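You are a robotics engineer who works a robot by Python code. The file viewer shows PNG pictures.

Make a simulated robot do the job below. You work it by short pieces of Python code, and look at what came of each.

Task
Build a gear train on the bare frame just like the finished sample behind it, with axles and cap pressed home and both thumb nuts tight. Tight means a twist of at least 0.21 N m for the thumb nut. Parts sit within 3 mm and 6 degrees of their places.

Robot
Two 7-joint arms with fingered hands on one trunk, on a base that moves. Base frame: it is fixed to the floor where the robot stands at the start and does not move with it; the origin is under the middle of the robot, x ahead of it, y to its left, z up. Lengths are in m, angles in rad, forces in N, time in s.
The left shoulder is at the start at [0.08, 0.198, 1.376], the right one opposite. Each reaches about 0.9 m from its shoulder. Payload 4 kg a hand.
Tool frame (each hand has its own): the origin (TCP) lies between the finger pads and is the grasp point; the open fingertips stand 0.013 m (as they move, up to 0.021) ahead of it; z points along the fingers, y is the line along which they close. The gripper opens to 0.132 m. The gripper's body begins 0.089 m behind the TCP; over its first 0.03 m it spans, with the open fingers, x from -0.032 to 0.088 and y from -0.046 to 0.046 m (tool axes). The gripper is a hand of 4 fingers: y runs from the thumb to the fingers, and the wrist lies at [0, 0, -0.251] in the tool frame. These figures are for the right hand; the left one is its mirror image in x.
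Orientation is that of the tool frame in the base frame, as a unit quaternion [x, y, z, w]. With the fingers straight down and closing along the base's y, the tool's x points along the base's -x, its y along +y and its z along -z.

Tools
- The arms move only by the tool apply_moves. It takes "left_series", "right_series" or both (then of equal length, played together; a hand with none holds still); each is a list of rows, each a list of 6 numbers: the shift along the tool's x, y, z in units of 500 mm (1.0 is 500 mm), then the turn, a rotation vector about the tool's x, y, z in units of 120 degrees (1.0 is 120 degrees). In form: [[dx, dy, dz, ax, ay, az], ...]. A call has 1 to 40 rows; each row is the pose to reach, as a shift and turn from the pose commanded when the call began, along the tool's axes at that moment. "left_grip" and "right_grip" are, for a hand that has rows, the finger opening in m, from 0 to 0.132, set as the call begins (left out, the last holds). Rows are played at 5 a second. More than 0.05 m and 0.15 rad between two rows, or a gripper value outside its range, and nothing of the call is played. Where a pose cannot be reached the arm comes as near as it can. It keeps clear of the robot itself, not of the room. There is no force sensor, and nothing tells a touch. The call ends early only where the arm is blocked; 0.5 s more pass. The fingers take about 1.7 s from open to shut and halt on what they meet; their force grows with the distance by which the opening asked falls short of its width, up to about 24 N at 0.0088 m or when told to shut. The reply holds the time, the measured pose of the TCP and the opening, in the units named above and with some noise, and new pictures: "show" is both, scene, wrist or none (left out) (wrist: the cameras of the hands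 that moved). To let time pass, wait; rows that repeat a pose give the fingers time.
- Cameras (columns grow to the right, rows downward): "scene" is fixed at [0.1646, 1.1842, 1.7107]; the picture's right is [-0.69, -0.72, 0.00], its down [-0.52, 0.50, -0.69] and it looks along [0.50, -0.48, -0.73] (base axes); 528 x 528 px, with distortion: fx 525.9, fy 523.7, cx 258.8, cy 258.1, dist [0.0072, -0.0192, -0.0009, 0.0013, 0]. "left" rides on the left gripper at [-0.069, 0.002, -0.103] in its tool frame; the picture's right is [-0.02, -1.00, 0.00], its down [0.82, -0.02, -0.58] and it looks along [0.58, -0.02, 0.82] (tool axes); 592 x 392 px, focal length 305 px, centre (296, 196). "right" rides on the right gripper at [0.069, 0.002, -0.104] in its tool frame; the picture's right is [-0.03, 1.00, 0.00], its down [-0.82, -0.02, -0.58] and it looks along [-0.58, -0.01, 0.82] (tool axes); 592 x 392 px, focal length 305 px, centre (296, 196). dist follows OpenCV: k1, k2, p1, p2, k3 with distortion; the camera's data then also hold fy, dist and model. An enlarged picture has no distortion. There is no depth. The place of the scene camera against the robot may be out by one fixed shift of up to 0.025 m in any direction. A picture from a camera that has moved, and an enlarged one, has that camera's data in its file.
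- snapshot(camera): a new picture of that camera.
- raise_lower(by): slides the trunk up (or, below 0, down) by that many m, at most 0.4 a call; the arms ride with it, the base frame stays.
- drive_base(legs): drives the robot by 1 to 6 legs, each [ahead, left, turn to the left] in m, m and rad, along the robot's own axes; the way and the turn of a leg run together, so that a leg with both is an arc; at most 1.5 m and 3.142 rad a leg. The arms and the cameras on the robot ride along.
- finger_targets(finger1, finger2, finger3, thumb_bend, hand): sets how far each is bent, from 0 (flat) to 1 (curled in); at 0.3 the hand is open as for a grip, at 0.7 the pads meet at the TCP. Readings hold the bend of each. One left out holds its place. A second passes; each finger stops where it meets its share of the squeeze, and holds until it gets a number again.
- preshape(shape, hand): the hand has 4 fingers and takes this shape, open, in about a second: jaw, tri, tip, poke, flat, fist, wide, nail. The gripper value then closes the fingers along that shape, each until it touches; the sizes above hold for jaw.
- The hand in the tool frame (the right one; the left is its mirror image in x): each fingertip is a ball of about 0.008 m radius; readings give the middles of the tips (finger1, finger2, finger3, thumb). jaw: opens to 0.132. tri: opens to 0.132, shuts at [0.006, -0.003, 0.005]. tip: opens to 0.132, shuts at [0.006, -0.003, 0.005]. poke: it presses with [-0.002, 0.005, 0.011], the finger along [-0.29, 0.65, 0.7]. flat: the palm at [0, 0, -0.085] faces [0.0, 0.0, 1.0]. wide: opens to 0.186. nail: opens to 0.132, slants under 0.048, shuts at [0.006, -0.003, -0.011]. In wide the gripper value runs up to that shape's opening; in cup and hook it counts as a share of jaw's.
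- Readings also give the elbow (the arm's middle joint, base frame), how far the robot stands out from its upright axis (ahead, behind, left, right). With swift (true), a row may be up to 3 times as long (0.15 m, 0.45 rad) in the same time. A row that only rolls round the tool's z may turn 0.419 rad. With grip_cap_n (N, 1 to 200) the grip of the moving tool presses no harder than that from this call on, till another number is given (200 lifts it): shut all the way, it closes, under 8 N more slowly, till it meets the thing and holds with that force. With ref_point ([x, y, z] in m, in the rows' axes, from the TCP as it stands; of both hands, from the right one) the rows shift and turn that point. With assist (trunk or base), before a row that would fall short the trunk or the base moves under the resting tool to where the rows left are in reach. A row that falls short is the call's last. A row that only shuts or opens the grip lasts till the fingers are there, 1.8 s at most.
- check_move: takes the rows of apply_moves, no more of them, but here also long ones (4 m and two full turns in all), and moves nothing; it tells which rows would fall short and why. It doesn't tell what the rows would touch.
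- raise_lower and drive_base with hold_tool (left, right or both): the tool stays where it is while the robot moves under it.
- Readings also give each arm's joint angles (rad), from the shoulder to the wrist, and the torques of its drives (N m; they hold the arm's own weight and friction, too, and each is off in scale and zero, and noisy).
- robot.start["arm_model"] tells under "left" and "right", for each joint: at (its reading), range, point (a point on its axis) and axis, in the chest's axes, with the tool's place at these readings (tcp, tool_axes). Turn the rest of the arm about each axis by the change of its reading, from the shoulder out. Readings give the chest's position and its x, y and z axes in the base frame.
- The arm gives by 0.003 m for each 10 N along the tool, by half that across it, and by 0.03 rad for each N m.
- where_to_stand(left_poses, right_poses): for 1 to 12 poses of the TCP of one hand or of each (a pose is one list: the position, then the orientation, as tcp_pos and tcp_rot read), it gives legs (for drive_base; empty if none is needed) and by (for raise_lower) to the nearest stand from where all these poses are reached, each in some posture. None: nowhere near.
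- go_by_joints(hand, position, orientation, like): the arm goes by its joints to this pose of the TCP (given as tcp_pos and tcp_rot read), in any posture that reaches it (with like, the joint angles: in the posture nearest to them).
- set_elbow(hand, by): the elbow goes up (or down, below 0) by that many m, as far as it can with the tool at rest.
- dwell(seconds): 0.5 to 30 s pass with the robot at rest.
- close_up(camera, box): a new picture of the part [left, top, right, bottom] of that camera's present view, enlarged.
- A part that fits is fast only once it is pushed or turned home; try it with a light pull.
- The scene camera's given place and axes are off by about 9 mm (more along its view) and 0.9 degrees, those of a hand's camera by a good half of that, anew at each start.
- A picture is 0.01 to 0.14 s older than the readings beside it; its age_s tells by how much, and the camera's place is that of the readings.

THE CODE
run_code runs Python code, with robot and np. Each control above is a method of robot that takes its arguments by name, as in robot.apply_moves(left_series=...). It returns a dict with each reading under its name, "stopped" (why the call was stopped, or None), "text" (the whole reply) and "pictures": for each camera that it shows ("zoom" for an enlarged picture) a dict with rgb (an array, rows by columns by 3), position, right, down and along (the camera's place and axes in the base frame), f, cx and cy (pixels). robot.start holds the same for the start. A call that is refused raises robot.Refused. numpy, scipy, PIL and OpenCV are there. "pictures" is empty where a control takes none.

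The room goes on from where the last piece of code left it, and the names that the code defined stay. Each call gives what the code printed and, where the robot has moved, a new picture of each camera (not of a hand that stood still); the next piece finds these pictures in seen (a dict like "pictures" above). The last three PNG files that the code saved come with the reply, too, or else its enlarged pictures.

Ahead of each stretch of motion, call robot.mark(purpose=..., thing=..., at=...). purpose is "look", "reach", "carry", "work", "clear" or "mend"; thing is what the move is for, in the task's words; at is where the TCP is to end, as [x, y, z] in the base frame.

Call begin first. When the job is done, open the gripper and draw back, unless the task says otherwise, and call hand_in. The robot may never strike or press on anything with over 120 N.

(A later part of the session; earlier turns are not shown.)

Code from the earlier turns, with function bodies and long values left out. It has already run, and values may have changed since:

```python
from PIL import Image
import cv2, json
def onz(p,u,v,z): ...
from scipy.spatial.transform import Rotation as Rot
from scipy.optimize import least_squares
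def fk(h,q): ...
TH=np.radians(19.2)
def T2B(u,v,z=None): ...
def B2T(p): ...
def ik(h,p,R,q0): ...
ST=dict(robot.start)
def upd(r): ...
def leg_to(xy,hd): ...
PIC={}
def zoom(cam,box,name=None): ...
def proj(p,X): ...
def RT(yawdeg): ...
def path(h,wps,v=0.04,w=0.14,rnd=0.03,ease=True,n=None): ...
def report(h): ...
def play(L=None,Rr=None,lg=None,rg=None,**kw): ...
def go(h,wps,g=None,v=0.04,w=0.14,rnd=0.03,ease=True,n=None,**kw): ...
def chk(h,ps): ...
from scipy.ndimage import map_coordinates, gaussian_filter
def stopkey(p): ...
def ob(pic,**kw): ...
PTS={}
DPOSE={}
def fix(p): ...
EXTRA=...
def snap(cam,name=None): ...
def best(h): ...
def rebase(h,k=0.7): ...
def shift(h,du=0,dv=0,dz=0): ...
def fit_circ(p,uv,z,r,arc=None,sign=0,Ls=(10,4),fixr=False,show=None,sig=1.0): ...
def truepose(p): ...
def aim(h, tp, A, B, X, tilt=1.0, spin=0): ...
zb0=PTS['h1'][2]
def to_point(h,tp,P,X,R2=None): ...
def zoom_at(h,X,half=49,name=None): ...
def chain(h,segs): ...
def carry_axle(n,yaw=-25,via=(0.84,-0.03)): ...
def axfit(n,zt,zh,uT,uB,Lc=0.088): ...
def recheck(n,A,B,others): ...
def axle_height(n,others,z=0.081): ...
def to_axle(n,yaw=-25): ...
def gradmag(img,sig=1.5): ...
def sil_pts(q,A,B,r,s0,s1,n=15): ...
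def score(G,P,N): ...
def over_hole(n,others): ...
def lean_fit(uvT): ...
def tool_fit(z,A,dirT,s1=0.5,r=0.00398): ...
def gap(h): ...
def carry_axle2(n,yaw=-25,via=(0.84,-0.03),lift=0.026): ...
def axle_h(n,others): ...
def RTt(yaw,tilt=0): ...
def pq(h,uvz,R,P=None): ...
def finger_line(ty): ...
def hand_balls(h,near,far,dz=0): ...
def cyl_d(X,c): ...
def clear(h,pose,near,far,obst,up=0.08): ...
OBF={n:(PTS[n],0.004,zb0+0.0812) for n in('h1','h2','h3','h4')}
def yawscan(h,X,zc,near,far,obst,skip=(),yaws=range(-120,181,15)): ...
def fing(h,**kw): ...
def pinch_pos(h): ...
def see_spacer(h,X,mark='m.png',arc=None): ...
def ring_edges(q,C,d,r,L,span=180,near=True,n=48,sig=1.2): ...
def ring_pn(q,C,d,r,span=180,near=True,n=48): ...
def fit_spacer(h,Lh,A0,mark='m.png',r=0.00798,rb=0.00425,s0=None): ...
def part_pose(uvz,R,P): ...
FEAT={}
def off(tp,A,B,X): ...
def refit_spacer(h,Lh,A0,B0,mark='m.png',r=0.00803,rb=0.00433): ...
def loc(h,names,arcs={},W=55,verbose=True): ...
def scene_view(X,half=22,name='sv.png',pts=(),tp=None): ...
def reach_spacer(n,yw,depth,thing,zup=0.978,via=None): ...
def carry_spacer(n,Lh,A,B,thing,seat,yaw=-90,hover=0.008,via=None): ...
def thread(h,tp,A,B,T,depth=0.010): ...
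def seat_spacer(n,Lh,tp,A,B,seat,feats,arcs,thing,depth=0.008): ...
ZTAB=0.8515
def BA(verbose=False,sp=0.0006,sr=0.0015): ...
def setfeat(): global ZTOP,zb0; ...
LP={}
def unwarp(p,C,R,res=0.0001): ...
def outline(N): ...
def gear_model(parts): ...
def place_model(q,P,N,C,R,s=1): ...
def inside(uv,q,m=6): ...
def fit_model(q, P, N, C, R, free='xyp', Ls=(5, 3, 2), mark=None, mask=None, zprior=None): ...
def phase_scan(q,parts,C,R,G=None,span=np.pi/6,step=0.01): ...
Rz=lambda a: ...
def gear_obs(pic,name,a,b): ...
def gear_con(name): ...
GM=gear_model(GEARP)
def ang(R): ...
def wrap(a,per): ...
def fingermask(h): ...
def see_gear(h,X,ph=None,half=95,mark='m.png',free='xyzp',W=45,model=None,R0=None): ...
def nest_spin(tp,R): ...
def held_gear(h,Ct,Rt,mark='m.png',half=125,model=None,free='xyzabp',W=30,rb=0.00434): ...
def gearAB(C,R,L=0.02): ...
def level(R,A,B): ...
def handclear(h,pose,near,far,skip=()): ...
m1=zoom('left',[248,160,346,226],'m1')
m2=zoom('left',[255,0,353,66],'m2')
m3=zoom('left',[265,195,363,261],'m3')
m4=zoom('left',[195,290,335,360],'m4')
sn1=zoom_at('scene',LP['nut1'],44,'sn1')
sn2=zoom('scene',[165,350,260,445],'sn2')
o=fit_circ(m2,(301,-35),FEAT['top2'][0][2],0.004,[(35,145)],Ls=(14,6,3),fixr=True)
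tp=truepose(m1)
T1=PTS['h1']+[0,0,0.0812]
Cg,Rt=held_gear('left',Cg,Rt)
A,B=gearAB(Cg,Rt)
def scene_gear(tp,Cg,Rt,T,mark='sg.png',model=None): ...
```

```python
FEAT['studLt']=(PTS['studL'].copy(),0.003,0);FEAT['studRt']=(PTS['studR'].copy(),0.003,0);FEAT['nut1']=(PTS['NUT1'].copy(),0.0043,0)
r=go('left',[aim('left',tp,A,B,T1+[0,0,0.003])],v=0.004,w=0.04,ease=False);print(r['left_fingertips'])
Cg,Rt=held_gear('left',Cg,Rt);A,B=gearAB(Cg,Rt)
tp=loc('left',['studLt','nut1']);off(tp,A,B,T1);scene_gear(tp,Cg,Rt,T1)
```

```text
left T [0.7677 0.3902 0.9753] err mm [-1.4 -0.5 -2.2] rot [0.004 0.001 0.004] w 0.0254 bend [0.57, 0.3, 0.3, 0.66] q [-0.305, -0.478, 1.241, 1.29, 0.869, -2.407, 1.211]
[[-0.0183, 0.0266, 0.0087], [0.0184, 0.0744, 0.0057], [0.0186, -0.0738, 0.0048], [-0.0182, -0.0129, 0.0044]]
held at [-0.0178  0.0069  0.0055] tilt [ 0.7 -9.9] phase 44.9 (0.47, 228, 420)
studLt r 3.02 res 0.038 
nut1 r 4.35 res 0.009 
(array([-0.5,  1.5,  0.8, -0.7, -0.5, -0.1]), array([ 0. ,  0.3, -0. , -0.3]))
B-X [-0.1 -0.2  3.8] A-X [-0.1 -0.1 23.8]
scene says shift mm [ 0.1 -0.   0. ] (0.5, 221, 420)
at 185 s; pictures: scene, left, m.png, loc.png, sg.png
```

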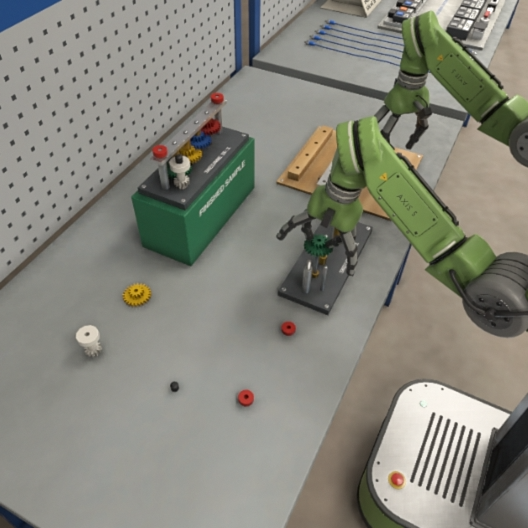

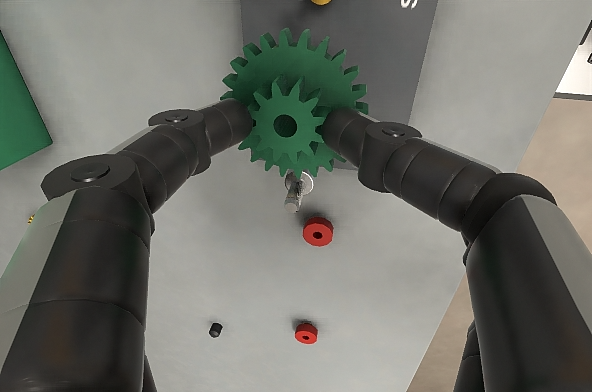

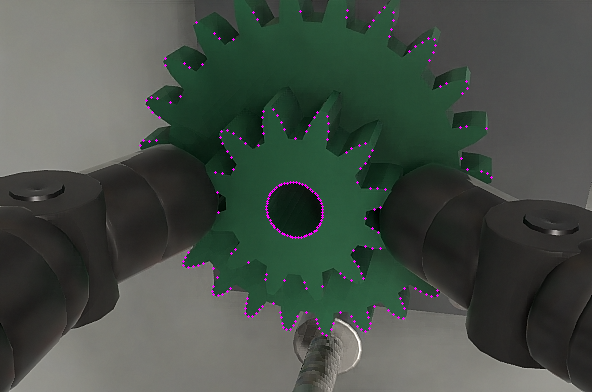

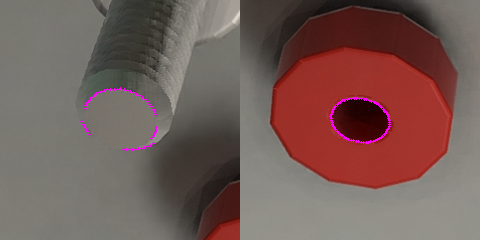

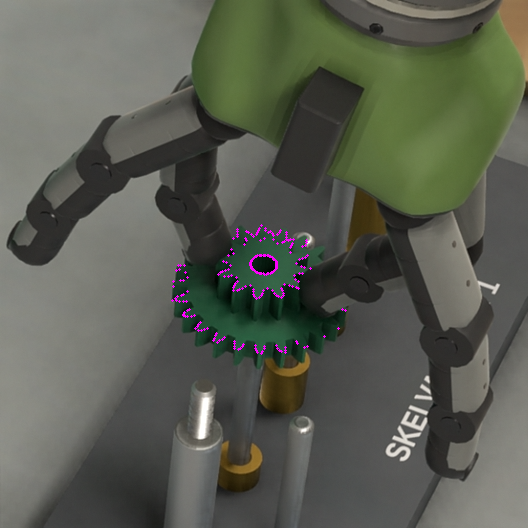

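```python
t0=np.array(ST['left_joint torques'])
r=go('left',[aim('left',tp,A,B,T1+[0,0,-0.014],tilt=0)],v=0.005,ease=False);print(np.array(ST['left_joint torques'])-t0)
Cg2,Rt2=held_gear('left',Cg,Rt);A,B=gearAB(Cg2,Rt2)
tp=loc('left',['studLt','nut1'],verbose=False);off(tp,A,B,T1)
X=tp[0]+tp[1]@B
if X[2]<T1[2]-0.01 and np.linalg.norm((X-T1)[:2])<0.0012:
    w=to_point('left',tp,(A+B)/2,PTS['h1']+[0,0,0.0097+0.0008+0.01]);print(handclear('left',w,0.032,0.074,['h1','sp1']))
    r=go('left',[w],v=0.014);print(np.array(ST['left_joint torques'])-t0,r['left_fingertips'])
    Cg2,Rt2=held_gear('left',Cg2,Rt2);tp=best('left');off(tp,*gearAB(Cg2,Rt2),PTS['h1'])
```

```text
left T [0.7702 0.3905 0.9583] err mm [ 0.9 -0.4 -1.4] rot [0.004 0.001 0.004] w 0.0257 bend [0.57, 0.3, 0.3, 0.66] q [-0.302, -0.469, 1.185, 1.304, 0.826, -2.344, 1.166]
[-0.61 -0.69 -0.04  0.42 -0.18 -0.03  0.01]
held at [-0.0177  0.0066  0.0057] tilt [-0.6 -9.7] phase 44.9 (0.49, 253, 420)
(array([ 0.2,  0.8,  0.6, -0.7, -0.2,  0.1]), array([-0.1,  0.2,  0.1, -0.2]))
B-X [  0.4  -0.1 -14. ] A-X [0.3 0.4 6. ]
(np.float64(16.0), 'pin')
left T [0.7691 0.39   0.9013] err mm [ 0.2 -0.8 -1.7] rot [0.004 0.001 0.004] w 0.0253 bend [0.58, 0.3, 0.3, 0.66] q [-0.304, -0.438, 1.023, 1.307, 0.693, -2.135, 1.038]
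[-0.1  -0.51 -0.75  0.41 -0.17 -0.03  0.03] [[-0.0183, 0.0266, 0.0087], [0.0184, 0.0744, 0.0057], [0.0186, -0.0738, 0.0048], [-0.0178, -0.0129, 0.0044]]
held at [-0.0154  0.0075  0.0072] tilt [ 0.2 -8.3] phase 40.9 (0.8, 112, 420)
B-X [1.5 3.2 8.2] A-X [ 0.9  3.3 28.2]
at 188 s; pictures: scene, left, loc.png, m.png
```

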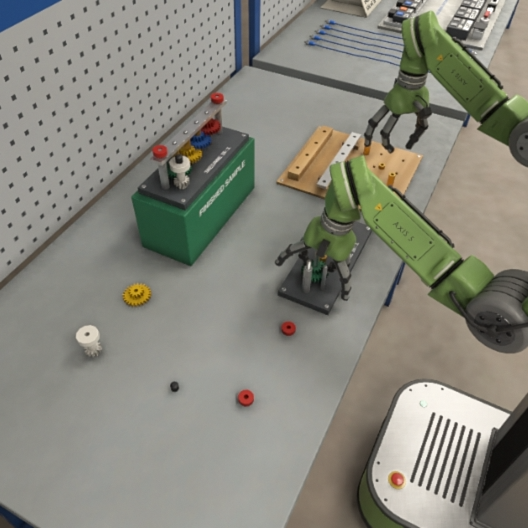

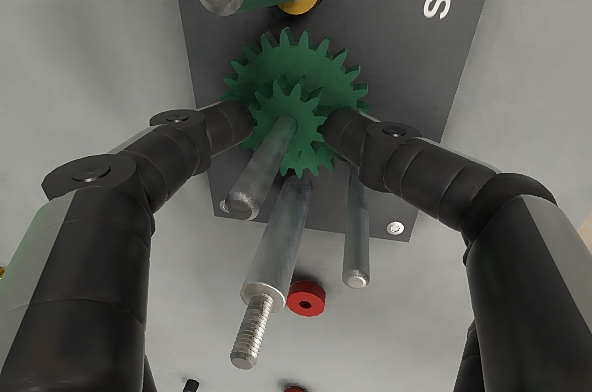

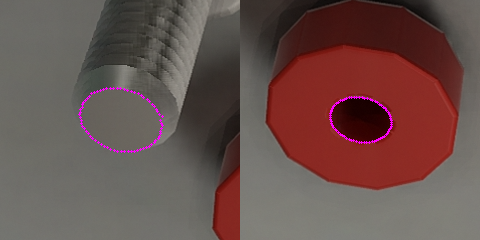

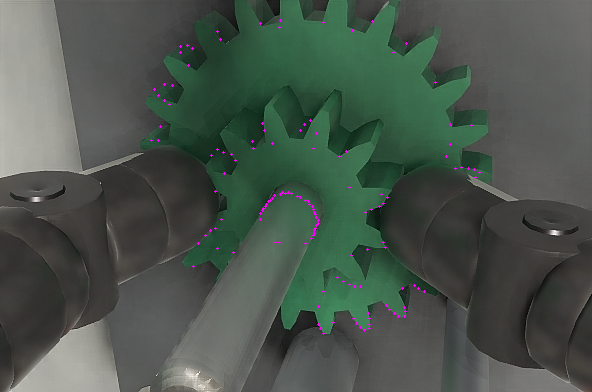

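```python
robot.mark(purpose='clear',thing='green gear',at=shift('left',0,0,0.08)[0].tolist())
r=fing('left',finger1=0.555,thumb_bend=0.575)
pl=dict(robot.start['pictures']['left'],cam='left');q=fix(pl)
for z in(0.2,0.25,0.3,0.35):print(z,onz(q,450,74,z),onz(q,404,160,z),onz(q,487,158,z),onz(q,378,150,z),onz(q,535,120,z))
OBF['green']=(PTS['h1'],0.0293,zb0+0.018);OBF['greenp']=(PTS['h1'],0.0157,zb0+0.03)
def P7(w): return list(map(float,np.r_[w[0],Rot.from_matrix(w[1]).as_quat()]))
Y=B2T(LP['yellow']);Rd=B2T(PTS['RED'])
def inT(r):
    if not r.get('legs'): return r['text']
    x,y,h=ST['robot x, y, heading'];return r['text']
print(robot.where_to_stand(left_poses=[P7(pq('left',(Y[0],Y[1],0.869),RT(-90)))],right_poses=[P7(pq('right',(Rd[0],Rd[1],0.869),RT(90)))])['text'])
print(B2T(np.array(ST['robot x, y, heading'][:2])),ST['chest position'],ST['trunk travel left (down, up)'])
```

```text
left tips [[-0.0177, 0.0363, 0.0067], [0.0184, 0.0744, 0.0057], [0.0186, -0.0738, 0.0048], [-0.0181, -0.0285, 0.0066]] [0.53, 0.3, 0.3, 0.57] 189.6
0.2 [0.2096 0.0457 0.2   ] [-0.0962  0.1191  0.2   ] [-0.0793 -0.183   0.2   ] [-0.0581  0.2223  0.2   ] [ 0.0692 -0.289   0.2   ]
0.25 [0.2212 0.0697 0.25  ] [-0.0694  0.1394  0.25  ] [-0.0533 -0.1476  0.25  ] [-0.0332  0.2375  0.25  ] [ 0.0877 -0.2483  0.25  ]
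0.3 [0.2327 0.0937 0.3   ] [-0.0426  0.1597  0.3   ] [-0.0273 -0.1121  0.3   ] [-0.0083  0.2526  0.3   ] [ 0.1063 -0.2075  0.3   ]
0.35 [0.2442 0.1177 0.35  ] [-0.0157  0.18    0.35  ] [-0.0014 -0.0767  0.35  ] [0.0167 0.2678 0.35  ] [ 0.1248 -0.1668  0.35  ]
legs: [[0.3, 0.0, 0.0]]
by: -0.1
[0.3097 0.2989] [0.1932, 0.3877, 1.3578] [-0.77, 0.07]
at 190 s; pictures: scene, left
```

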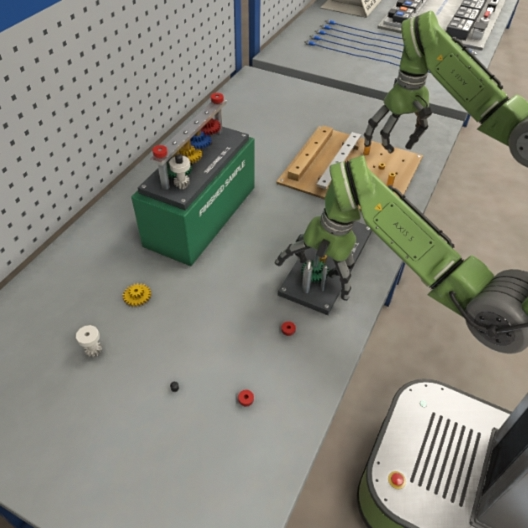

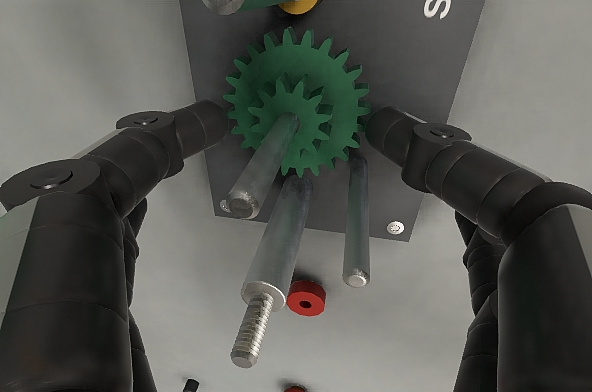

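```python
rebase('left',0.6);rebase('right',0.7);DU=0.21
p=pinch_pos('left')
psL=path('left',[shift('left',0,0,0.995-p[2]),pq('left',(0.83,0.52,0.99),RT(-90)),pq('left',(Y[0]-DU,Y[1],0.955),RT(-90))],rnd=0.02)
psR=path('right',[pq('right',(0.85,0.02,0.98),RT(22)),pq('right',(Rd[0]-DU,Rd[1]-0.005,0.97),RT(90))],w=0.145)
chk('left',psL);chk('right',psR)
robot.mark(purpose='reach',thing='yellow gear and red gear',at=pq('left',(Y[0],Y[1],0.869),RT(-90))[0].tolist())
r=play(L=psL,Rr=psR)
```

```text
every row is in reach
left fingertips at the last pose, as now bent (base frame): [[0.666, 0.848, 0.952], [0.69, 0.895, 0.954], [0.55, 0.846, 0.954], [0.605, 0.827, 0.953]]
every row is in reach
right fingertips at the last pose, as now bent (base frame): [[0.868, 0.345, 0.971], [0.817, 0.366, 0.971], [0.938, 0.407, 0.971], [0.911, 0.36, 0.971]]
left T [0.8719 0.5999 0.9581] err mm [ 0.5 -0.3 -1.9] rot [ 0.002 -0.001 -0.001] w 0.0462 bend [0.55, 0.3, 0.3, 0.57] q [0.211, 0.129, 0.995, 0.771, 0.929, -2.426, 0.721]
right T [0.956  0.0571 0.9753] err mm [ 0.5 -0.9  0.3] rot [ 0.004  0.002 -0.004] w 0.0307 bend [0.61, 0.36, 0.36, 0.61] q [0.082, 0.555, 0.859, 0.298, 2.421, 2.114, -0.806]
at 194 s; pictures: scene, right, left
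```

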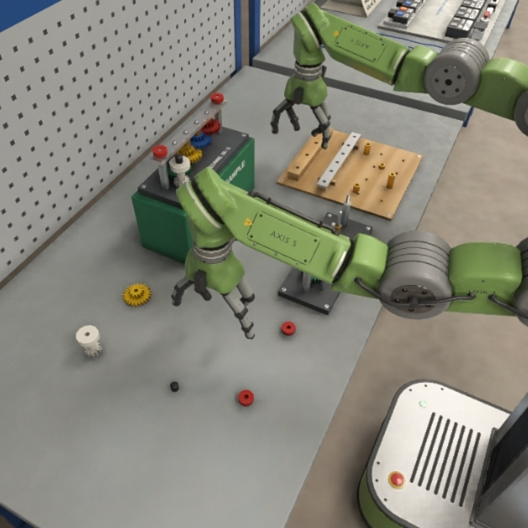

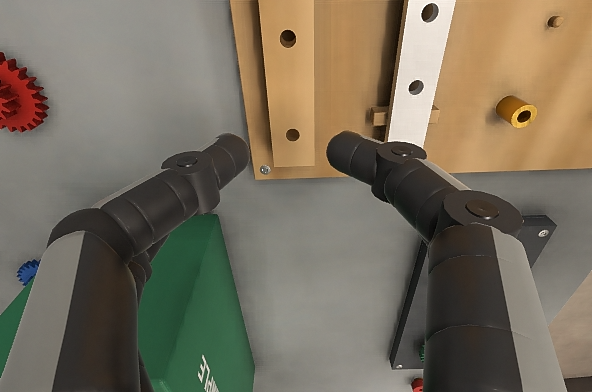

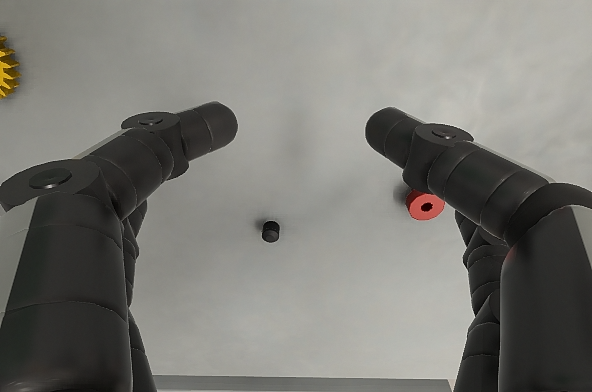

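```python
n1=zoom('right',[0,235,98,301],'n1');n2=zoom('right',[0,190,270,392],'n2')
q=fix(n1);sc=fix(PIC['z1']);S0=dict(robot.start['pictures']['scene'],cam='scene');S0=fix(S0)
print('box bottom',[B2T(onz(S0,*uv,ZTAB)) for uv in[(191,265),(143,246),(254,189)]])
print('box top',[B2T(onz(S0,*uv,1.002)) for uv in[(132,196),(184,217),(254,138)]])
print('right cam corner',B2T(onz(fix(snap('right')),217,214,ZTAB)))
```

```text
box bottom [array([1.0307, 0.4568, 0.8515]), array([1.157 , 0.4588, 0.8515]), array([1.0304, 0.166 , 0.8515])]
box top [array([1.1539, 0.4611, 1.002 ]), array([1.0264, 0.4641, 1.002 ]), array([1.031 , 0.1646, 1.002 ])]
right cam corner [1.0327 0.1627 0.8515]
at 194 s; pictures: 639_zoom.png, 640_zoom.png
```

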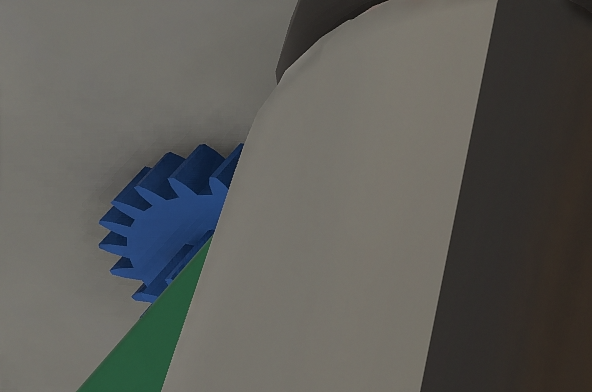

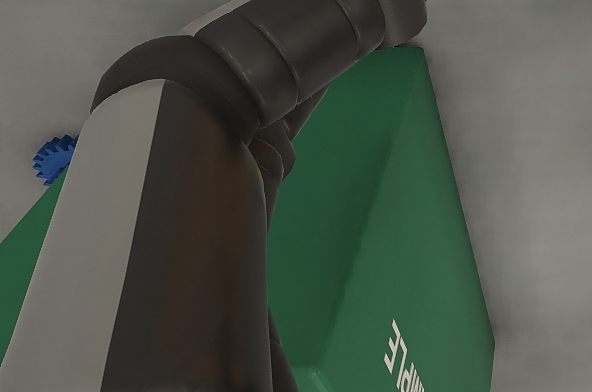

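```python
W=np.array([onz(q,*uv,0.8595)[:2] for uv in[(101,221),(99,246),(111,272),(111,204),(135,190),(171,181),(211,178)]])
s=least_squares(lambda x:np.linalg.norm(W-x,axis=1)-0.0292,onz(q,210,240,0.8595)[:2]);BLUE=np.r_[s.x,0.8712];print(B2T(BLUE),s.fun)
Bl=B2T(BLUE)
for yw in(90,45,135,180):
    print(yw,robot.where_to_stand(right_poses=[P7(pq('right',(Bl[0],Bl[1],0.869),RT(yw))),P7(pq('right',(Bl[0],Bl[1],0.93),RT(yw)))])['text'].replace('\n',' '))
```

```text
[1.2355 0.2486 0.8712] [ 0.      0.0001 -0.0001  0.0002 -0.0001 -0.0002  0.0002]
90 legs: [[0.3, 0.075, 0.0], [0.0, 0.0, 0.262]] by: -0.1
45 legs: [[0.3, 0.075, 0.0], [0.0, 0.0, 0.262]] by: -0.2
135 legs: [[0.3, 0.075, 0.0], [0.0, 0.0, 0.262]] by: -0.1
180 legs: [[0.3, 0.0, 0.0], [0.0, 0.0, 0.262]] by: -0.1
at 194 s; pictures: scene
```

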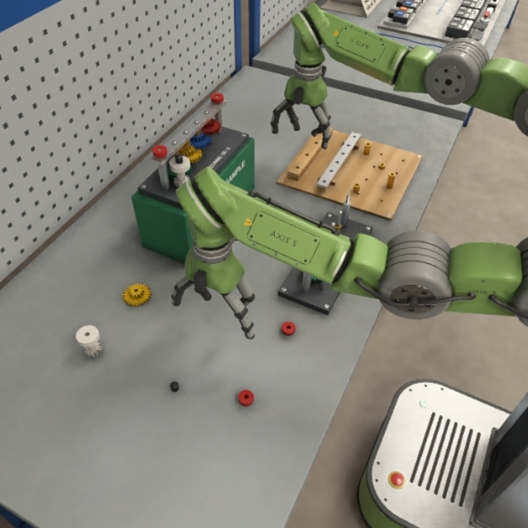

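```python
def skeleton(h,q=None,cp=None,cR=None):
    q=ST[h+'_joint angles'] if q is None else q;cp=np.array(ST['chest position']) if cp is None else cp;cR=np.array(ST['chest axes']).T if cR is None else cR
    P,R,pts=fk(h,q);return [cp+cR@p for p in pts]+[cp+cR@P],cR@R
ims=[]
for h,box in(('left',[160,130,440,410]),('right',[260,0,500,240])):
    z=zoom('scene',box);q=fix(z);im=np.ascontiguousarray(z['rgb']).copy();S,R=skeleton(h);print(h,[B2T(s).round(3) for s in S],B2T(np.array(ST[h+'_tcp_pos'])))
    uv=proj(q,np.array(S))
    for i in range(2,7):cv2.line(im,tuple(uv[i].astype(int)),tuple(uv[i+1].astype(int)),(255,0,255),1)
    for X in [S[3],S[4],S[4]*.5+S[5]*.5,S[4]*.25+S[5]*.75,S[5],S[6],S[6]*.6+S[7]*.4]:
        c=proj(q,X)[0];rr=q['f']*0.05/((X-q['position'])@q['along']);cv2.circle(im,tuple(c.astype(int)),int(rr),(255,0,0),1)
    ims.append(im)
Image.fromarray(np.hstack(ims)).save('t.png')
```

```text
left [array([0.39 , 0.498, 1.455]), array([0.39 , 0.499, 1.355]), array([0.411, 0.503, 1.189]), array([0.575, 0.538, 1.149]), array([0.676, 0.559, 1.145]), array([0.869, 0.599, 1.211]), array([0.869, 0.599, 1.141]), array([0.869, 0.6  , 0.96 ])] [0.8719 0.5999 0.9581]
right [array([0.388, 0.103, 1.455]), array([0.388, 0.103, 1.355]), array([0.476, 0.096, 1.212]), array([0.647, 0.081, 1.221]), array([0.749, 0.073, 1.199]), array([0.953, 0.055, 1.228]), array([0.954, 0.055, 1.158]), array([0.954, 0.056, 0.977])] [0.956  0.0571 0.9753]
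at 194 s; pictures: t.png
```

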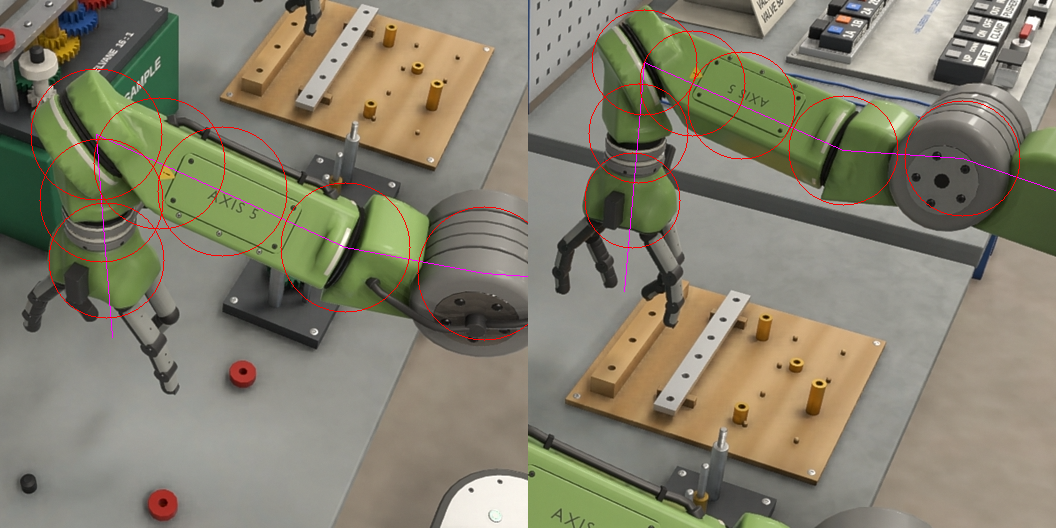

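```python
BOX=[((1.028,0.160,0.85),(1.160,0.465,1.003)),((1.04,0.170,1.0),(1.157,0.45,1.019)),((1.085,0.185,1.0),(1.115,0.438,1.111)),((1.068,0.215,1.0),(1.132,0.405,1.08)),((1.048,0.38,1.0),(1.09,0.425,1.096)),((1.36,-0.3,0.85),(1.5,1.2,2))]
def box_d(XT):
    return np.min([np.linalg.norm(np.maximum(0,np.maximum(np.array(a)-XT,XT-np.array(b))),axis=1) for a,b in BOX],axis=0)
toT=lambda X:np.c_[X[:,0]*np.cos(TH)+X[:,1]*np.sin(TH),-X[:,0]*np.sin(TH)+X[:,1]*np.cos(TH),X[:,2]]
def arm_clear(h,q,cp,cR,near=0.033,far=0.05):
    S,R=skeleton(h,q,cp,cR);t=np.linspace(0,1,12)[:,None];out={}
    out['fore']=(box_d(toT(S[4]*(1-t)+S[5]*t))-0.047).min();out['wrist']=(box_d(toT(S[5][None]))-0.06).min()
    out['hand']=(box_d(toT(S[5]*(1-t)+(S[7]-0.115*R[:,2])*t))-0.05).min()
    Bl_=hand_balls(h,near,far);out['fing']=(box_d(toT(S[7]+Bl_[:,:3]@R.T))-Bl_[:,3]).min()
    return {k:int(round(v*1000)) for k,v in out.items()}
def try_stand(h,pose,ub,vb,hd,cz,q0):
    cp=T2B(ub,vb,cz)+[0.0,0.004,0];cR=Rz(TH+np.radians(hd));q,e=ik(h,cR.T@(pose[0]-cp),cR.T@pose[1],np.array(q0))
    S,_=skeleton(h,q,cp,cR);return q,e,np.linalg.norm(S[5]-S[1]),cp,cR
q0=ST['right_joint angles']
for ub,vb,hd in[(0.52,0.25,12),(0.52,0.20,15),(0.52,0.22,25),(0.51,0.20,35)]:
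  for lean in(15,25,32):
    for cz in(1.36,1.31):
        pose=pq('right',(Bl[0],Bl[1],0.869),RTt(90,lean));q,e,L,cp,cR=try_stand('right',pose,ub,vb,hd,cz,q0)
        print(ub,vb,hd,lean,cz,'e',round(e,3),'L',round(L,3),q.round(2),arm_clear('right',q,cp,cR))
```

```text
0.52 0.25 12 15 1.36 e 0.125 L 0.64 [-0.01  1.06 -0.21  0.61  2.86  1.66 -0.31] {'fore': -19, 'wrist': 40, 'hand': 14, 'fing': 0}
0.52 0.25 12 15 1.31 e 0.0 L 0.639 [ 0.    1.01  0.1   0.38  2.86  1.74 -0.35] {'fore': -24, 'wrist': 52, 'hand': 26, 'fing': 9}
0.52 0.25 12 25 1.36 e 0.348 L 0.624 [ 0.02  0.94 -0.21  0.86  2.86  1.81 -0.37] {'fore': -20, 'wrist': 36, 'hand': 5, 'fing': -9}
0.52 0.25 12 25 1.31 e 0.185 L 0.621 [ 0.05  0.99 -0.21  0.89  2.86  1.94 -0.44] {'fore': -15, 'wrist': 48, 'hand': 14, 'fing': -1}
0.52 0.25 12 32 1.36 e 0.538 L 0.616 [ 0.04  0.9  -0.21  0.95  2.86  1.88 -0.41] {'fore': -13, 'wrist': 33, 'hand': -1, 'fing': -13}
0.52 0.25 12 32 1.31 e 0.378 L 0.611 [ 0.06  0.95 -0.21  1.    2.86  2.02 -0.47] {'fore': -7, 'wrist': 44, 'hand': 7, 'fing': -8}
0.52 0.2 15 15 1.36 e 0.141 L 0.64 [-0.03  1.06 -0.21  0.62  2.86  1.63 -0.22] {'fore': -17, 'wrist': 38, 'hand': 13, 'fing': -1}
0.52 0.2 15 15 1.31 e 0.0 L 0.641 [-0.02  1.05  0.    0.45  2.86  1.73 -0.28] {'fore': -20, 'wrist': 52, 'hand': 26, 'fing': 9}
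0.52 0.2 15 25 1.36 e 0.36 L 0.623 [-0.01  0.94 -0.21  0.87  2.86  1.77 -0.28] {'fore': -15, 'wrist': 34, 'hand': 4, 'fing': -9}
0.52 0.2 15 25 1.31 e 0.2 L 0.619 [ 0.02  0.98 -0.21  0.91  2.86  1.92 -0.35] {'fore': -9, 'wrist': 47, 'hand': 14, 'fing': -1}
0.52 0.2 15 32 1.36 e 0.55 L 0.614 [ 0.01  0.89 -0.21  0.97  2.86  1.84 -0.31] {'fore': -8, 'wrist': 31, 'hand': -1, 'fing': -13}
0.52 0.2 15 32 1.31 e 0.393 L 0.609 [ 0.04  0.93 -0.21  1.02  2.86  1.98 -0.38] {'fore': -1, 'wrist': 42, 'hand': 7, 'fing': -8}
0.52 0.22 25 15 1.36 e 0.0 L 0.622 [ 0.22  0.7   0.34  0.46  2.86  1.74 -0.34] {'fore': -24, 'wrist': 52, 'hand': 26, 'fing': 9}
0.52 0.22 25 15 1.31 e 0.0 L 0.604 [ 0.22  0.62  0.6   0.38  2.8   1.87 -0.38] {'fore': -31, 'wrist': 52, 'hand': 26, 'fing': 9}
0.52 0.22 25 25 1.36 e 0.192 L 0.608 [ 0.26  0.84 -0.21  1.03  2.86  1.93 -0.43] {'fore': -16, 'wrist': 52, 'hand': 18, 'fing': 1}
0.52 0.22 25 25 1.31 e 0.027 L 0.6 [ 0.29  0.86 -0.21  1.1   2.86  2.07 -0.49] {'fore': -4, 'wrist': 61, 'hand': 25, 'fing': 8}
0.52 0.22 25 32 1.36 e 0.396 L 0.6 [ 0.28  0.81 -0.21  1.1   2.86  1.99 -0.47] {'fore': -6, 'wrist': 51, 'hand': 12, 'fing': -5}
0.52 0.22 25 32 1.31 e 0.233 L 0.592 [ 0.31  0.84 -0.21  1.16  2.86  2.13 -0.52] {'fore': 5, 'wrist': 60, 'hand': 18, 'fing': 1}
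0.51 0.2 35 15 1.36 e 0.0 L 0.608 [ 0.4   0.56  0.55  0.39  2.86  1.75 -0.36] {'fore': -25, 'wrist': 52, 'hand': 26, 'fing': 9}
0.51 0.2 35 15 1.31 e 0.0 L 0.59 [ 0.4   0.51  0.7   0.42  2.77  1.92 -0.4 ] {'fore': -34, 'wrist': 52, 'hand': 26, 'fing': 9}
0.51 0.2 35 25 1.36 e 0.134 L 0.6 [ 0.46  0.79 -0.21  1.1   2.86  1.98 -0.47] {'fore': -13, 'wrist': 56, 'hand': 21, 'fing': 4}
0.51 0.2 35 25 1.31 e 0.0 L 0.587 [ 0.48  0.63  0.18  0.96  2.86  2.09 -0.51] {'fore': -3, 'wrist': 60, 'hand': 26, 'fing': 9}
0.51 0.2 35 32 1.36 e 0.341 L 0.593 [ 0.48  0.77 -0.21  1.16  2.86  2.04 -0.51] {'fore': -4, 'wrist': 57, 'hand': 16, 'fing': -2}
0.51 0.2 35 32 1.31 e 0.178 L 0.582 [ 0.5   0.79 -0.21  1.23  2.86  2.18 -0.56] {'fore': 7, 'wrist': 62, 'hand': 21, 'fing': 4}
at 194 s; pictures: none, as the robot has not moved
```

```python
q0L=ST['left_joint angles'];H2=B2T(PTS['h2']);Wh=B2T(LP['whiteb'])
def show(h,nm,pose,st,q0):
    q,e,L,cp,cR=try_stand(h,pose,*st,q0);print(' ',nm,'e',round(e,3),'L',round(L,3),q.round(2));return q
for st in[(0.46,0.31,0,1.425),(0.46,0.36,0,1.425),(0.45,0.36,0,1.40)]:
    print(st)
    show('left','yellow',pq('left',(Y[0],Y[1],0.869),RT(-90)),st,q0L);show('left','h2 high',pq('left',(H2[0],H2[1],0.99),RT(-90)),st,q0L);show('left','h2 low',pq('left',(H2[0],H2[1],0.905),RT(-90)),st,q0L)
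    show('left','white',pq('left',(Wh[0],Wh[1],0.908),RT(0)),st,q0L);show('left','pin high',pq('left',(0.748,0.40,1.005),RT(0)),st,q0L)
```

```text
(0.46, 0.31, 0, 1.425)
  yellow e 0.0 L 0.628 [ 0.17  0.66  0.24  0.47  0.5  -1.65  0.33]
  h2 high e 0.0 L 0.34 [-0.59 -0.83  1.33  1.39  0.94 -2.44  1.53]
  h2 low e 0.0 L 0.392 [-0.59 -0.69  1.02  1.4   0.75 -2.15  1.34]
  white e 0.0 L 0.616 [ 0.42  0.61  0.42  0.44  0.55 -1.77  1.7 ]
  pin high e 0.006 L 0.275 [-0.52 -1.15  1.38  1.66  0.92 -2.41  3.  ]
(0.46, 0.36, 0, 1.425)
  yellow e 0.0 L 0.622 [ 0.07  0.61  0.3   0.49  0.51 -1.68  0.43]
  h2 high e 0.0 L 0.366 [-0.72 -0.73  1.37  1.24  0.92 -2.41  1.64]
  h2 low e 0.0 L 0.415 [-0.72 -0.59  1.05  1.26  0.74 -2.13  1.46]
  white e 0.0 L 0.6 [ 0.33  0.46  0.56  0.49  0.58 -1.83  1.81]
  pin high e 0.132 L 0.3 [-0.64 -1.15  1.53  1.44  0.85 -2.27  3.  ]
(0.45, 0.36, 0, 1.4)
  yellow e 0.0 L 0.619 [ 0.07  0.62  0.33  0.5   0.54 -1.75  0.47]
  h2 high e 0.0 L 0.362 [-0.7  -0.74  1.49  1.16  0.96 -2.47  1.66]
  h2 low e 0.0 L 0.405 [-0.7  -0.6   1.13  1.25  0.79 -2.22  1.49]
  white e 0.0 L 0.598 [ 0.32  0.49  0.59  0.47  0.6  -1.89  1.85]
  pin high e 0.182 L 0.295 [-0.6  -1.15  1.61  1.41  0.91 -2.34  3.  ]
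at 194 s; pictures: none, as the robot has not moved
```

```python
robot.mark(purpose='reach',thing='yellow gear',at=pq('left',(Y[0],Y[1],0.869),RT(-90))[0].tolist())
r=upd(robot.drive_base(legs=[leg_to(T2B(0.455,0.315),TH)]));print(r['stopped'],B2T(np.array(r['robot x, y, heading'][:2])),r['robot x, y, heading'])
r=upd(robot.raise_lower(by=0.05,hold_tool='left'));print(r['stopped'],r['chest position'],r['trunk travel left (down, up)'])
rebase('left',1.0);rebase('right',1.0);report('left');report('right')
```

```text
None [0.4569 0.3191] [0.3265, 0.4516, 0.334]
None [0.3288, 0.4521, 1.3957] [-0.815, 0.025]
left T [1.0184 0.6199 0.9591] err mm [0.5 1.  0.5] rot [ 0.001 -0.001  0.   ] w 0.0462 bend [0.55, 0.3, 0.3, 0.57] q [0.211, 0.127, 0.922, 0.756, 0.812, -2.258, 0.606]
right T [1.1045 0.0764 1.0267] err mm [-0.4 -0.   0.4] rot [0.    0.001 0.002] w 0.0307 bend [0.61, 0.36, 0.36, 0.61] q [0.08, 0.559, 0.904, 0.248, 2.421, 2.114, -0.805]
at 198 s; pictures: scene, right, left
```

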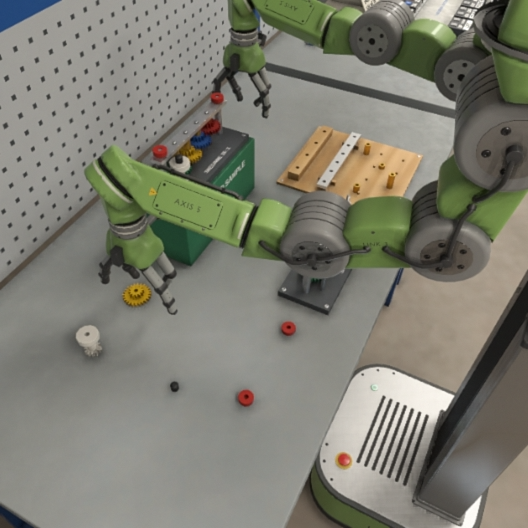

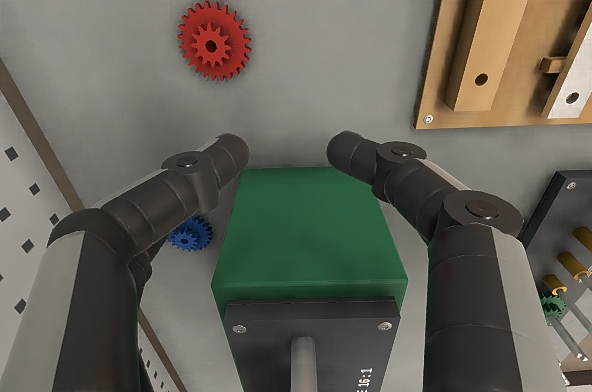

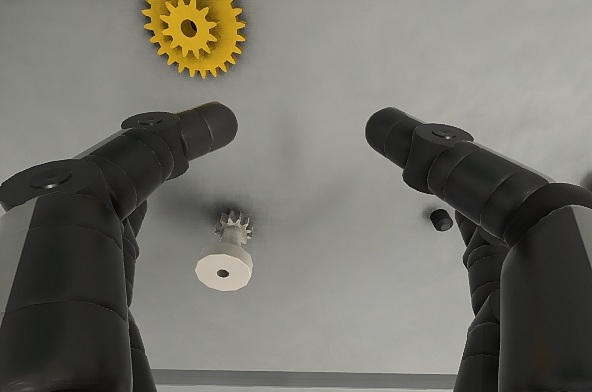

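```python
_,CR,RR=see_gear('right',PTS['RED'],half=70,mark='mr.png',free='xyp')
_,CB,RB=see_gear('right',BLUE,half=50,mark='mb.png',free='xyp',W=55)
p_=snap('right');q=fix(p_);print('box',B2T(onz(q,243,169,ZTAB)),B2T(onz(q,336,167,ZTAB)),B2T(onz(q,211,285,1.002)),B2T(onz(q,408,279,1.002)))
tp,CY,RY=see_gear('left',LP['yellow'],half=85,mark='my.png',free='xyp',W=60)
w1=zoom('left',[170,195,290,305],'w1');sw=zoom('scene',[62,315,117,370],'sw')
Image.fromarray(np.hstack([np.array(Image.open(f)) for f in('mr.png','mb.png','my.png')])).save('t.png');Image.fromarray(w1['rgb']).save('t2.png');Image.fromarray(sw['rgb']).save('t3.png')
```

```text
gear [1.1673 0.044  0.8711] phase 14.7 tilt [0. 0.] (0.53, 336, 420) in tool [ 0.0327 -0.0618  0.1548]
gear [1.2363 0.2478 0.8712] phase 3.7 tilt [0. 0.] (0.77, 201, 420) in tool [-0.1711 -0.1306  0.1552]
box [1.1605 0.1643 0.8515] [1.0632 0.1642 0.8515] [1.1594 0.1613 1.002 ] [1.0343 0.1584 1.002 ]
gear [1.0792 0.5804 0.8715] phase 28.8 tilt [0. 0.] (0.51, 232, 420) in tool [-0.0378  0.0616  0.0866]
at 198 s; pictures: t.png, t2.png, t3.png
```

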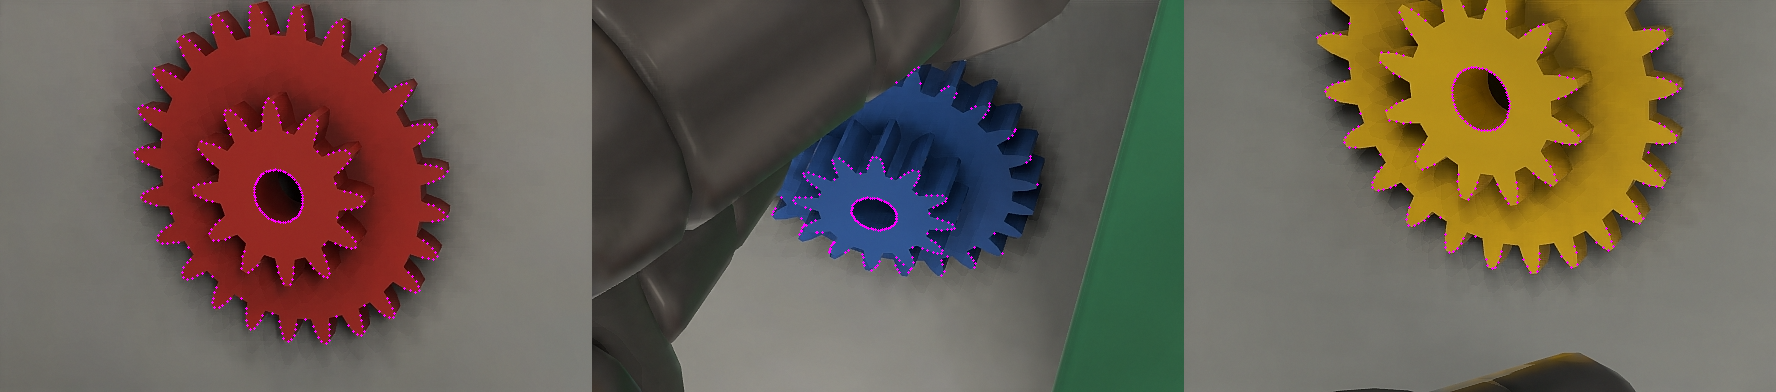

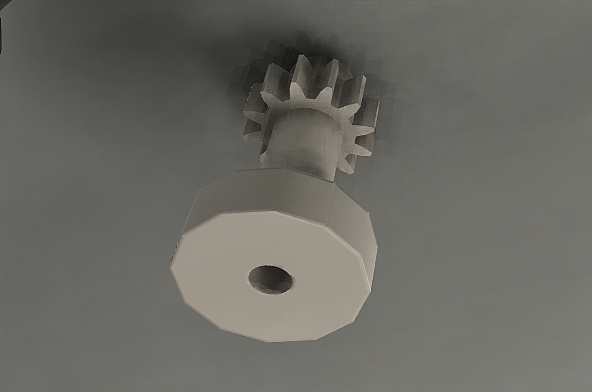

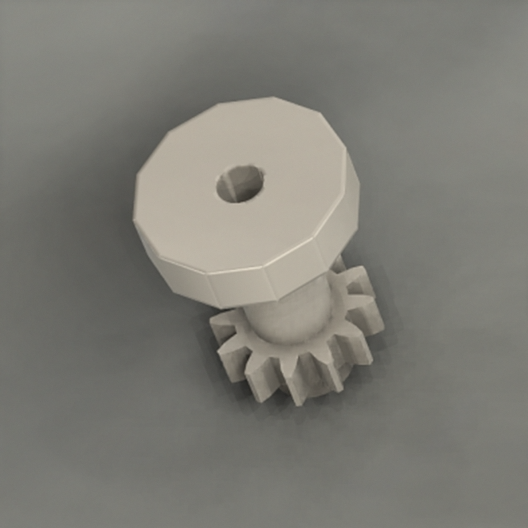

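```python
def nest_yaw(R,near):
    return near+np.degrees(wrap(ang(R)+np.pi/12-(np.pi/2+TH+np.radians(near)),np.pi/6))
yw=nest_yaw(RY,-90);print(yw);Y=B2T(CY)
r=go('left',[pq('left',(Y[0]-0.003,Y[1]+0.002,0.93),RT(yw)),pq('left',(Y[0],Y[1],0.893),RT(yw))],v=0.03,rnd=0.02);print(r['chest position'])
tp,C,Rg=see_gear('left',CY,ang(RY),half=115)
GG=np.array([-0.0178,0.0003,0.003])
r=go('left',[to_point('left',tp,GG,C,RT(nest_yaw(Rg,yw)))],v=0.01)
Cg,Rt=held_gear('left',GG,best('left')[1].T@Rg);print(r['left_fingertips'])
```

```text
-95.37935723193564
left T [1.0808 0.5981 0.8998] err mm [-0.1 -0.2  1.8] rot [ 0.003  0.    -0.003] w 0.0462 bend [0.55, 0.3, 0.3, 0.57] q [0.15, 0.51, 0.499, 0.555, 0.607, -1.897, 0.365]
[0.3298, 0.4523, 1.3962]
gear [1.0802 0.5827 0.8707] phase 29.1 tilt [0. 0.] (0.53, 306, 420) in tool [-0.0157  0.001   0.0295]
left T [1.0809 0.6018 0.8731] err mm [-0.7  1.3  1.6] rot [ 0.002  0.003 -0.008] w 0.0462 bend [0.55, 0.3, 0.3, 0.57] q [0.154, 0.564, 0.403, 0.52, 0.557, -1.789, 0.309]
held at [-0.0183  0.0011  0.0032] tilt [1.2 0.1] phase 74.7 (0.5, 286, 420)
[[-0.0183, 0.0313, 0.0055], [0.0184, 0.0744, 0.0057], [0.0186, -0.0738, 0.0048], [-0.0179, -0.0292, 0.0039]]
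at 201 s; pictures: scene, left, m.png
```

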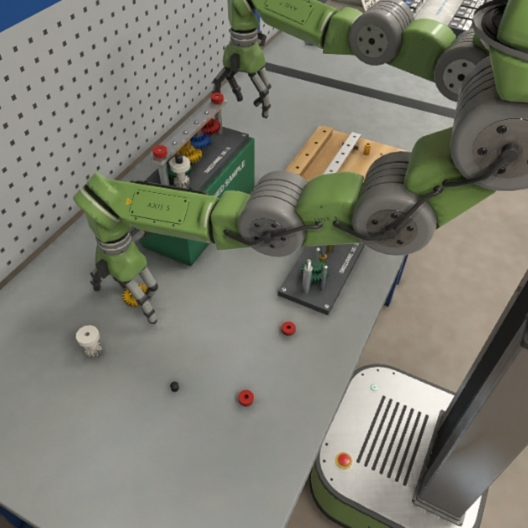

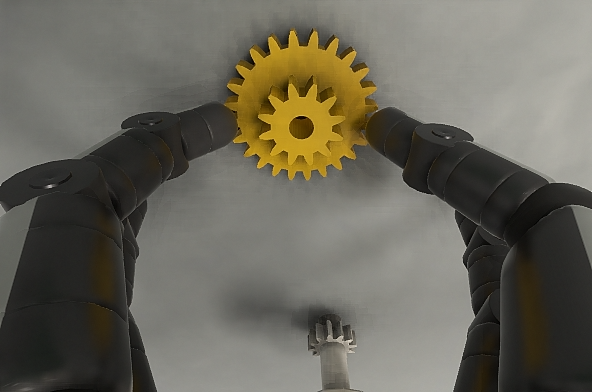

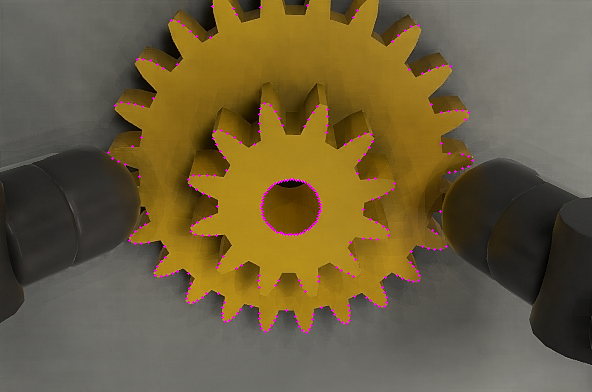

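```python
w2=zoom('left',[280,300,390,392],'w2')
r=fing('left',finger1=0.59,thumb_bend=0.63)
r=fing('left',finger1=0.68);print(gap('left'),r['left_joint torques'])
Cg,Rt=held_gear('left',Cg,Rt);Image.fromarray(w2['rgb']).save('t2.png')
```

```text
left tips [[-0.0185, 0.0257, 0.005], [0.0184, 0.0744, 0.0057], [0.0186, -0.0738, 0.0048], [-0.0176, -0.0191, 0.0047]] [0.59, 0.3, 0.3, 0.63] 202.3
left tips [[-0.0177, 0.0233, 0.0075], [0.0184, 0.0744, 0.0057], [0.0186, -0.0738, 0.0048], [-0.0177, -0.019, 0.0067]] [0.6, 0.3, 0.3, 0.64] 203.6
0.0423 [-0.32, 14.94, 10.0, 4.87, -0.22, 0.16, -0.09]
held at [-0.0179  0.001   0.0049] tilt [ 1.2 -0.2] phase 75.4 (0.5, 263, 420)
at 204 s; pictures: scene, left, m.png, t2.png
```

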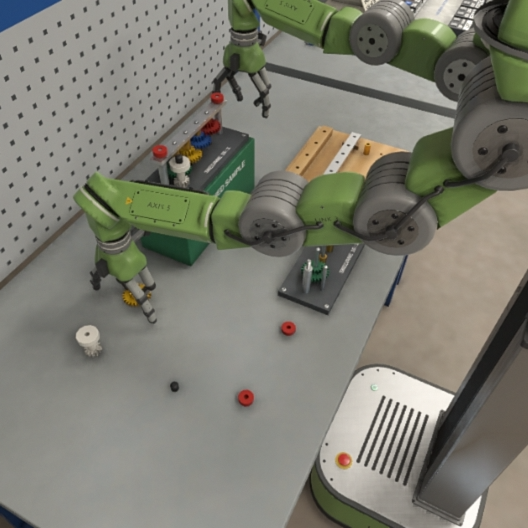

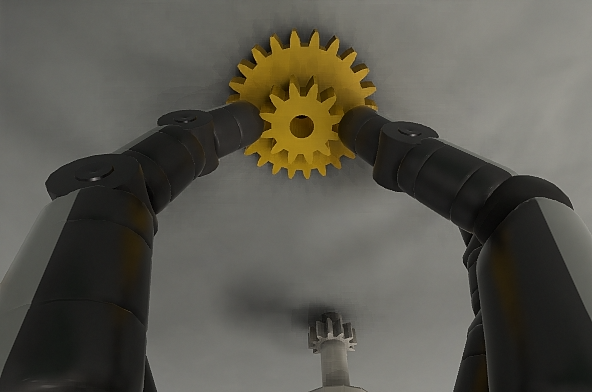

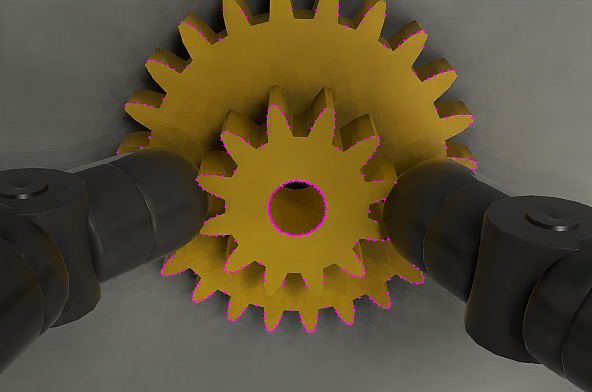

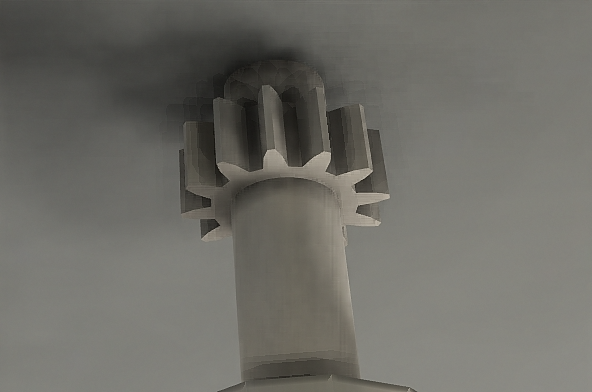

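```python
robot.mark(purpose='carry',thing='yellow gear onto second axle',at=part_pose((H2[0],H2[1],zb0+0.04),RT(-90),Cg)[0].tolist())
r=go('left',[shift('left',0,0,0.013)],v=0.004,ease=False);print(r['left_fingertips'],gap('left'))
Cg,Rt=held_gear('left',Cg,Rt)
def colmask(name):
    def m(q,uv):
        im=gaussian_filter(q['rgb'].astype(float),(1,1,0));R_,G_,B_=im[...,0],im[...,1],im[...,2]
        k={'green':(G_>R_*1.35)&(G_>B_*1.15),'yellow':(R_>B_*2)&(G_>B_*1.7),'blue':(B_>R_*1.5),'red':(R_>G_*1.8)}[name]
        k=cv2.dilate(k.astype(np.uint8),np.ones((5,5),np.uint8));X=np.clip(uv[:,0].astype(int),0,im.shape[1]-1);Y=np.clip(uv[:,1].astype(int),0,im.shape[0]-1);return k[Y,X]>0
    return m
def seated_phase(cam,n,seat,col,mark='ph.png',half=44,free='xyp',model=None,Ltop=0.02):
    C=PTS[n]+[0,0,seat+Ltop];z=zoom_at(cam,C-[0,0,0.006],half);q=fix(z);G=gradmag(z['rgb'],1.2);P,N=model or GM;mk=colmask(col) if col else None;out=[]
    for ph in np.arange(0,np.pi/6,0.008):
        uv,nn=place_model(q,P,N,C,Rz(ph));m=inside(uv,q)
        if mk is not None:m&=mk(q,uv)
        out.append((score(G,uv[m],nn[m])*np.sqrt(m.sum()) if m.sum() else 0,ph))
    ph=max(out)[1];C2,R,s,e=fit_model(q,P,N,C,Rz(ph),free,Ls=(4,3,2),mark=mark,mask=mk)
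    print(col,'phase',np.degrees(ang(R)).round(2),'off',((B2T(C2)-B2T(C))*1000).round(1),e);return ang(R)
PHG=seated_phase('scene','h1',0.0097,'green')
```

```text
left T [1.081  0.6006 0.8852] err mm [-0.6  0.1  0.7] rot [-0.002  0.001  0.001] w 0.0268 bend [0.61, 0.3, 0.3, 0.63] q [0.155, 0.536, 0.454, 0.534, 0.583, -1.84, 0.337]
[[-0.0182, 0.022, 0.0082], [0.0184, 0.0744, 0.0057], [0.0186, -0.0738, 0.0048], [-0.0177, -0.0201, 0.0048]] 0.0421
held at [-0.0178 -0.0003  0.0058] tilt [ 1.1 -0.9] phase 75.2 (0.49, 264, 420)
green phase 3.8 off [-0.1  0.1  0. ] (0.48, 208, 420)
at 205 s; pictures: scene, left, m.png, ph.png
```

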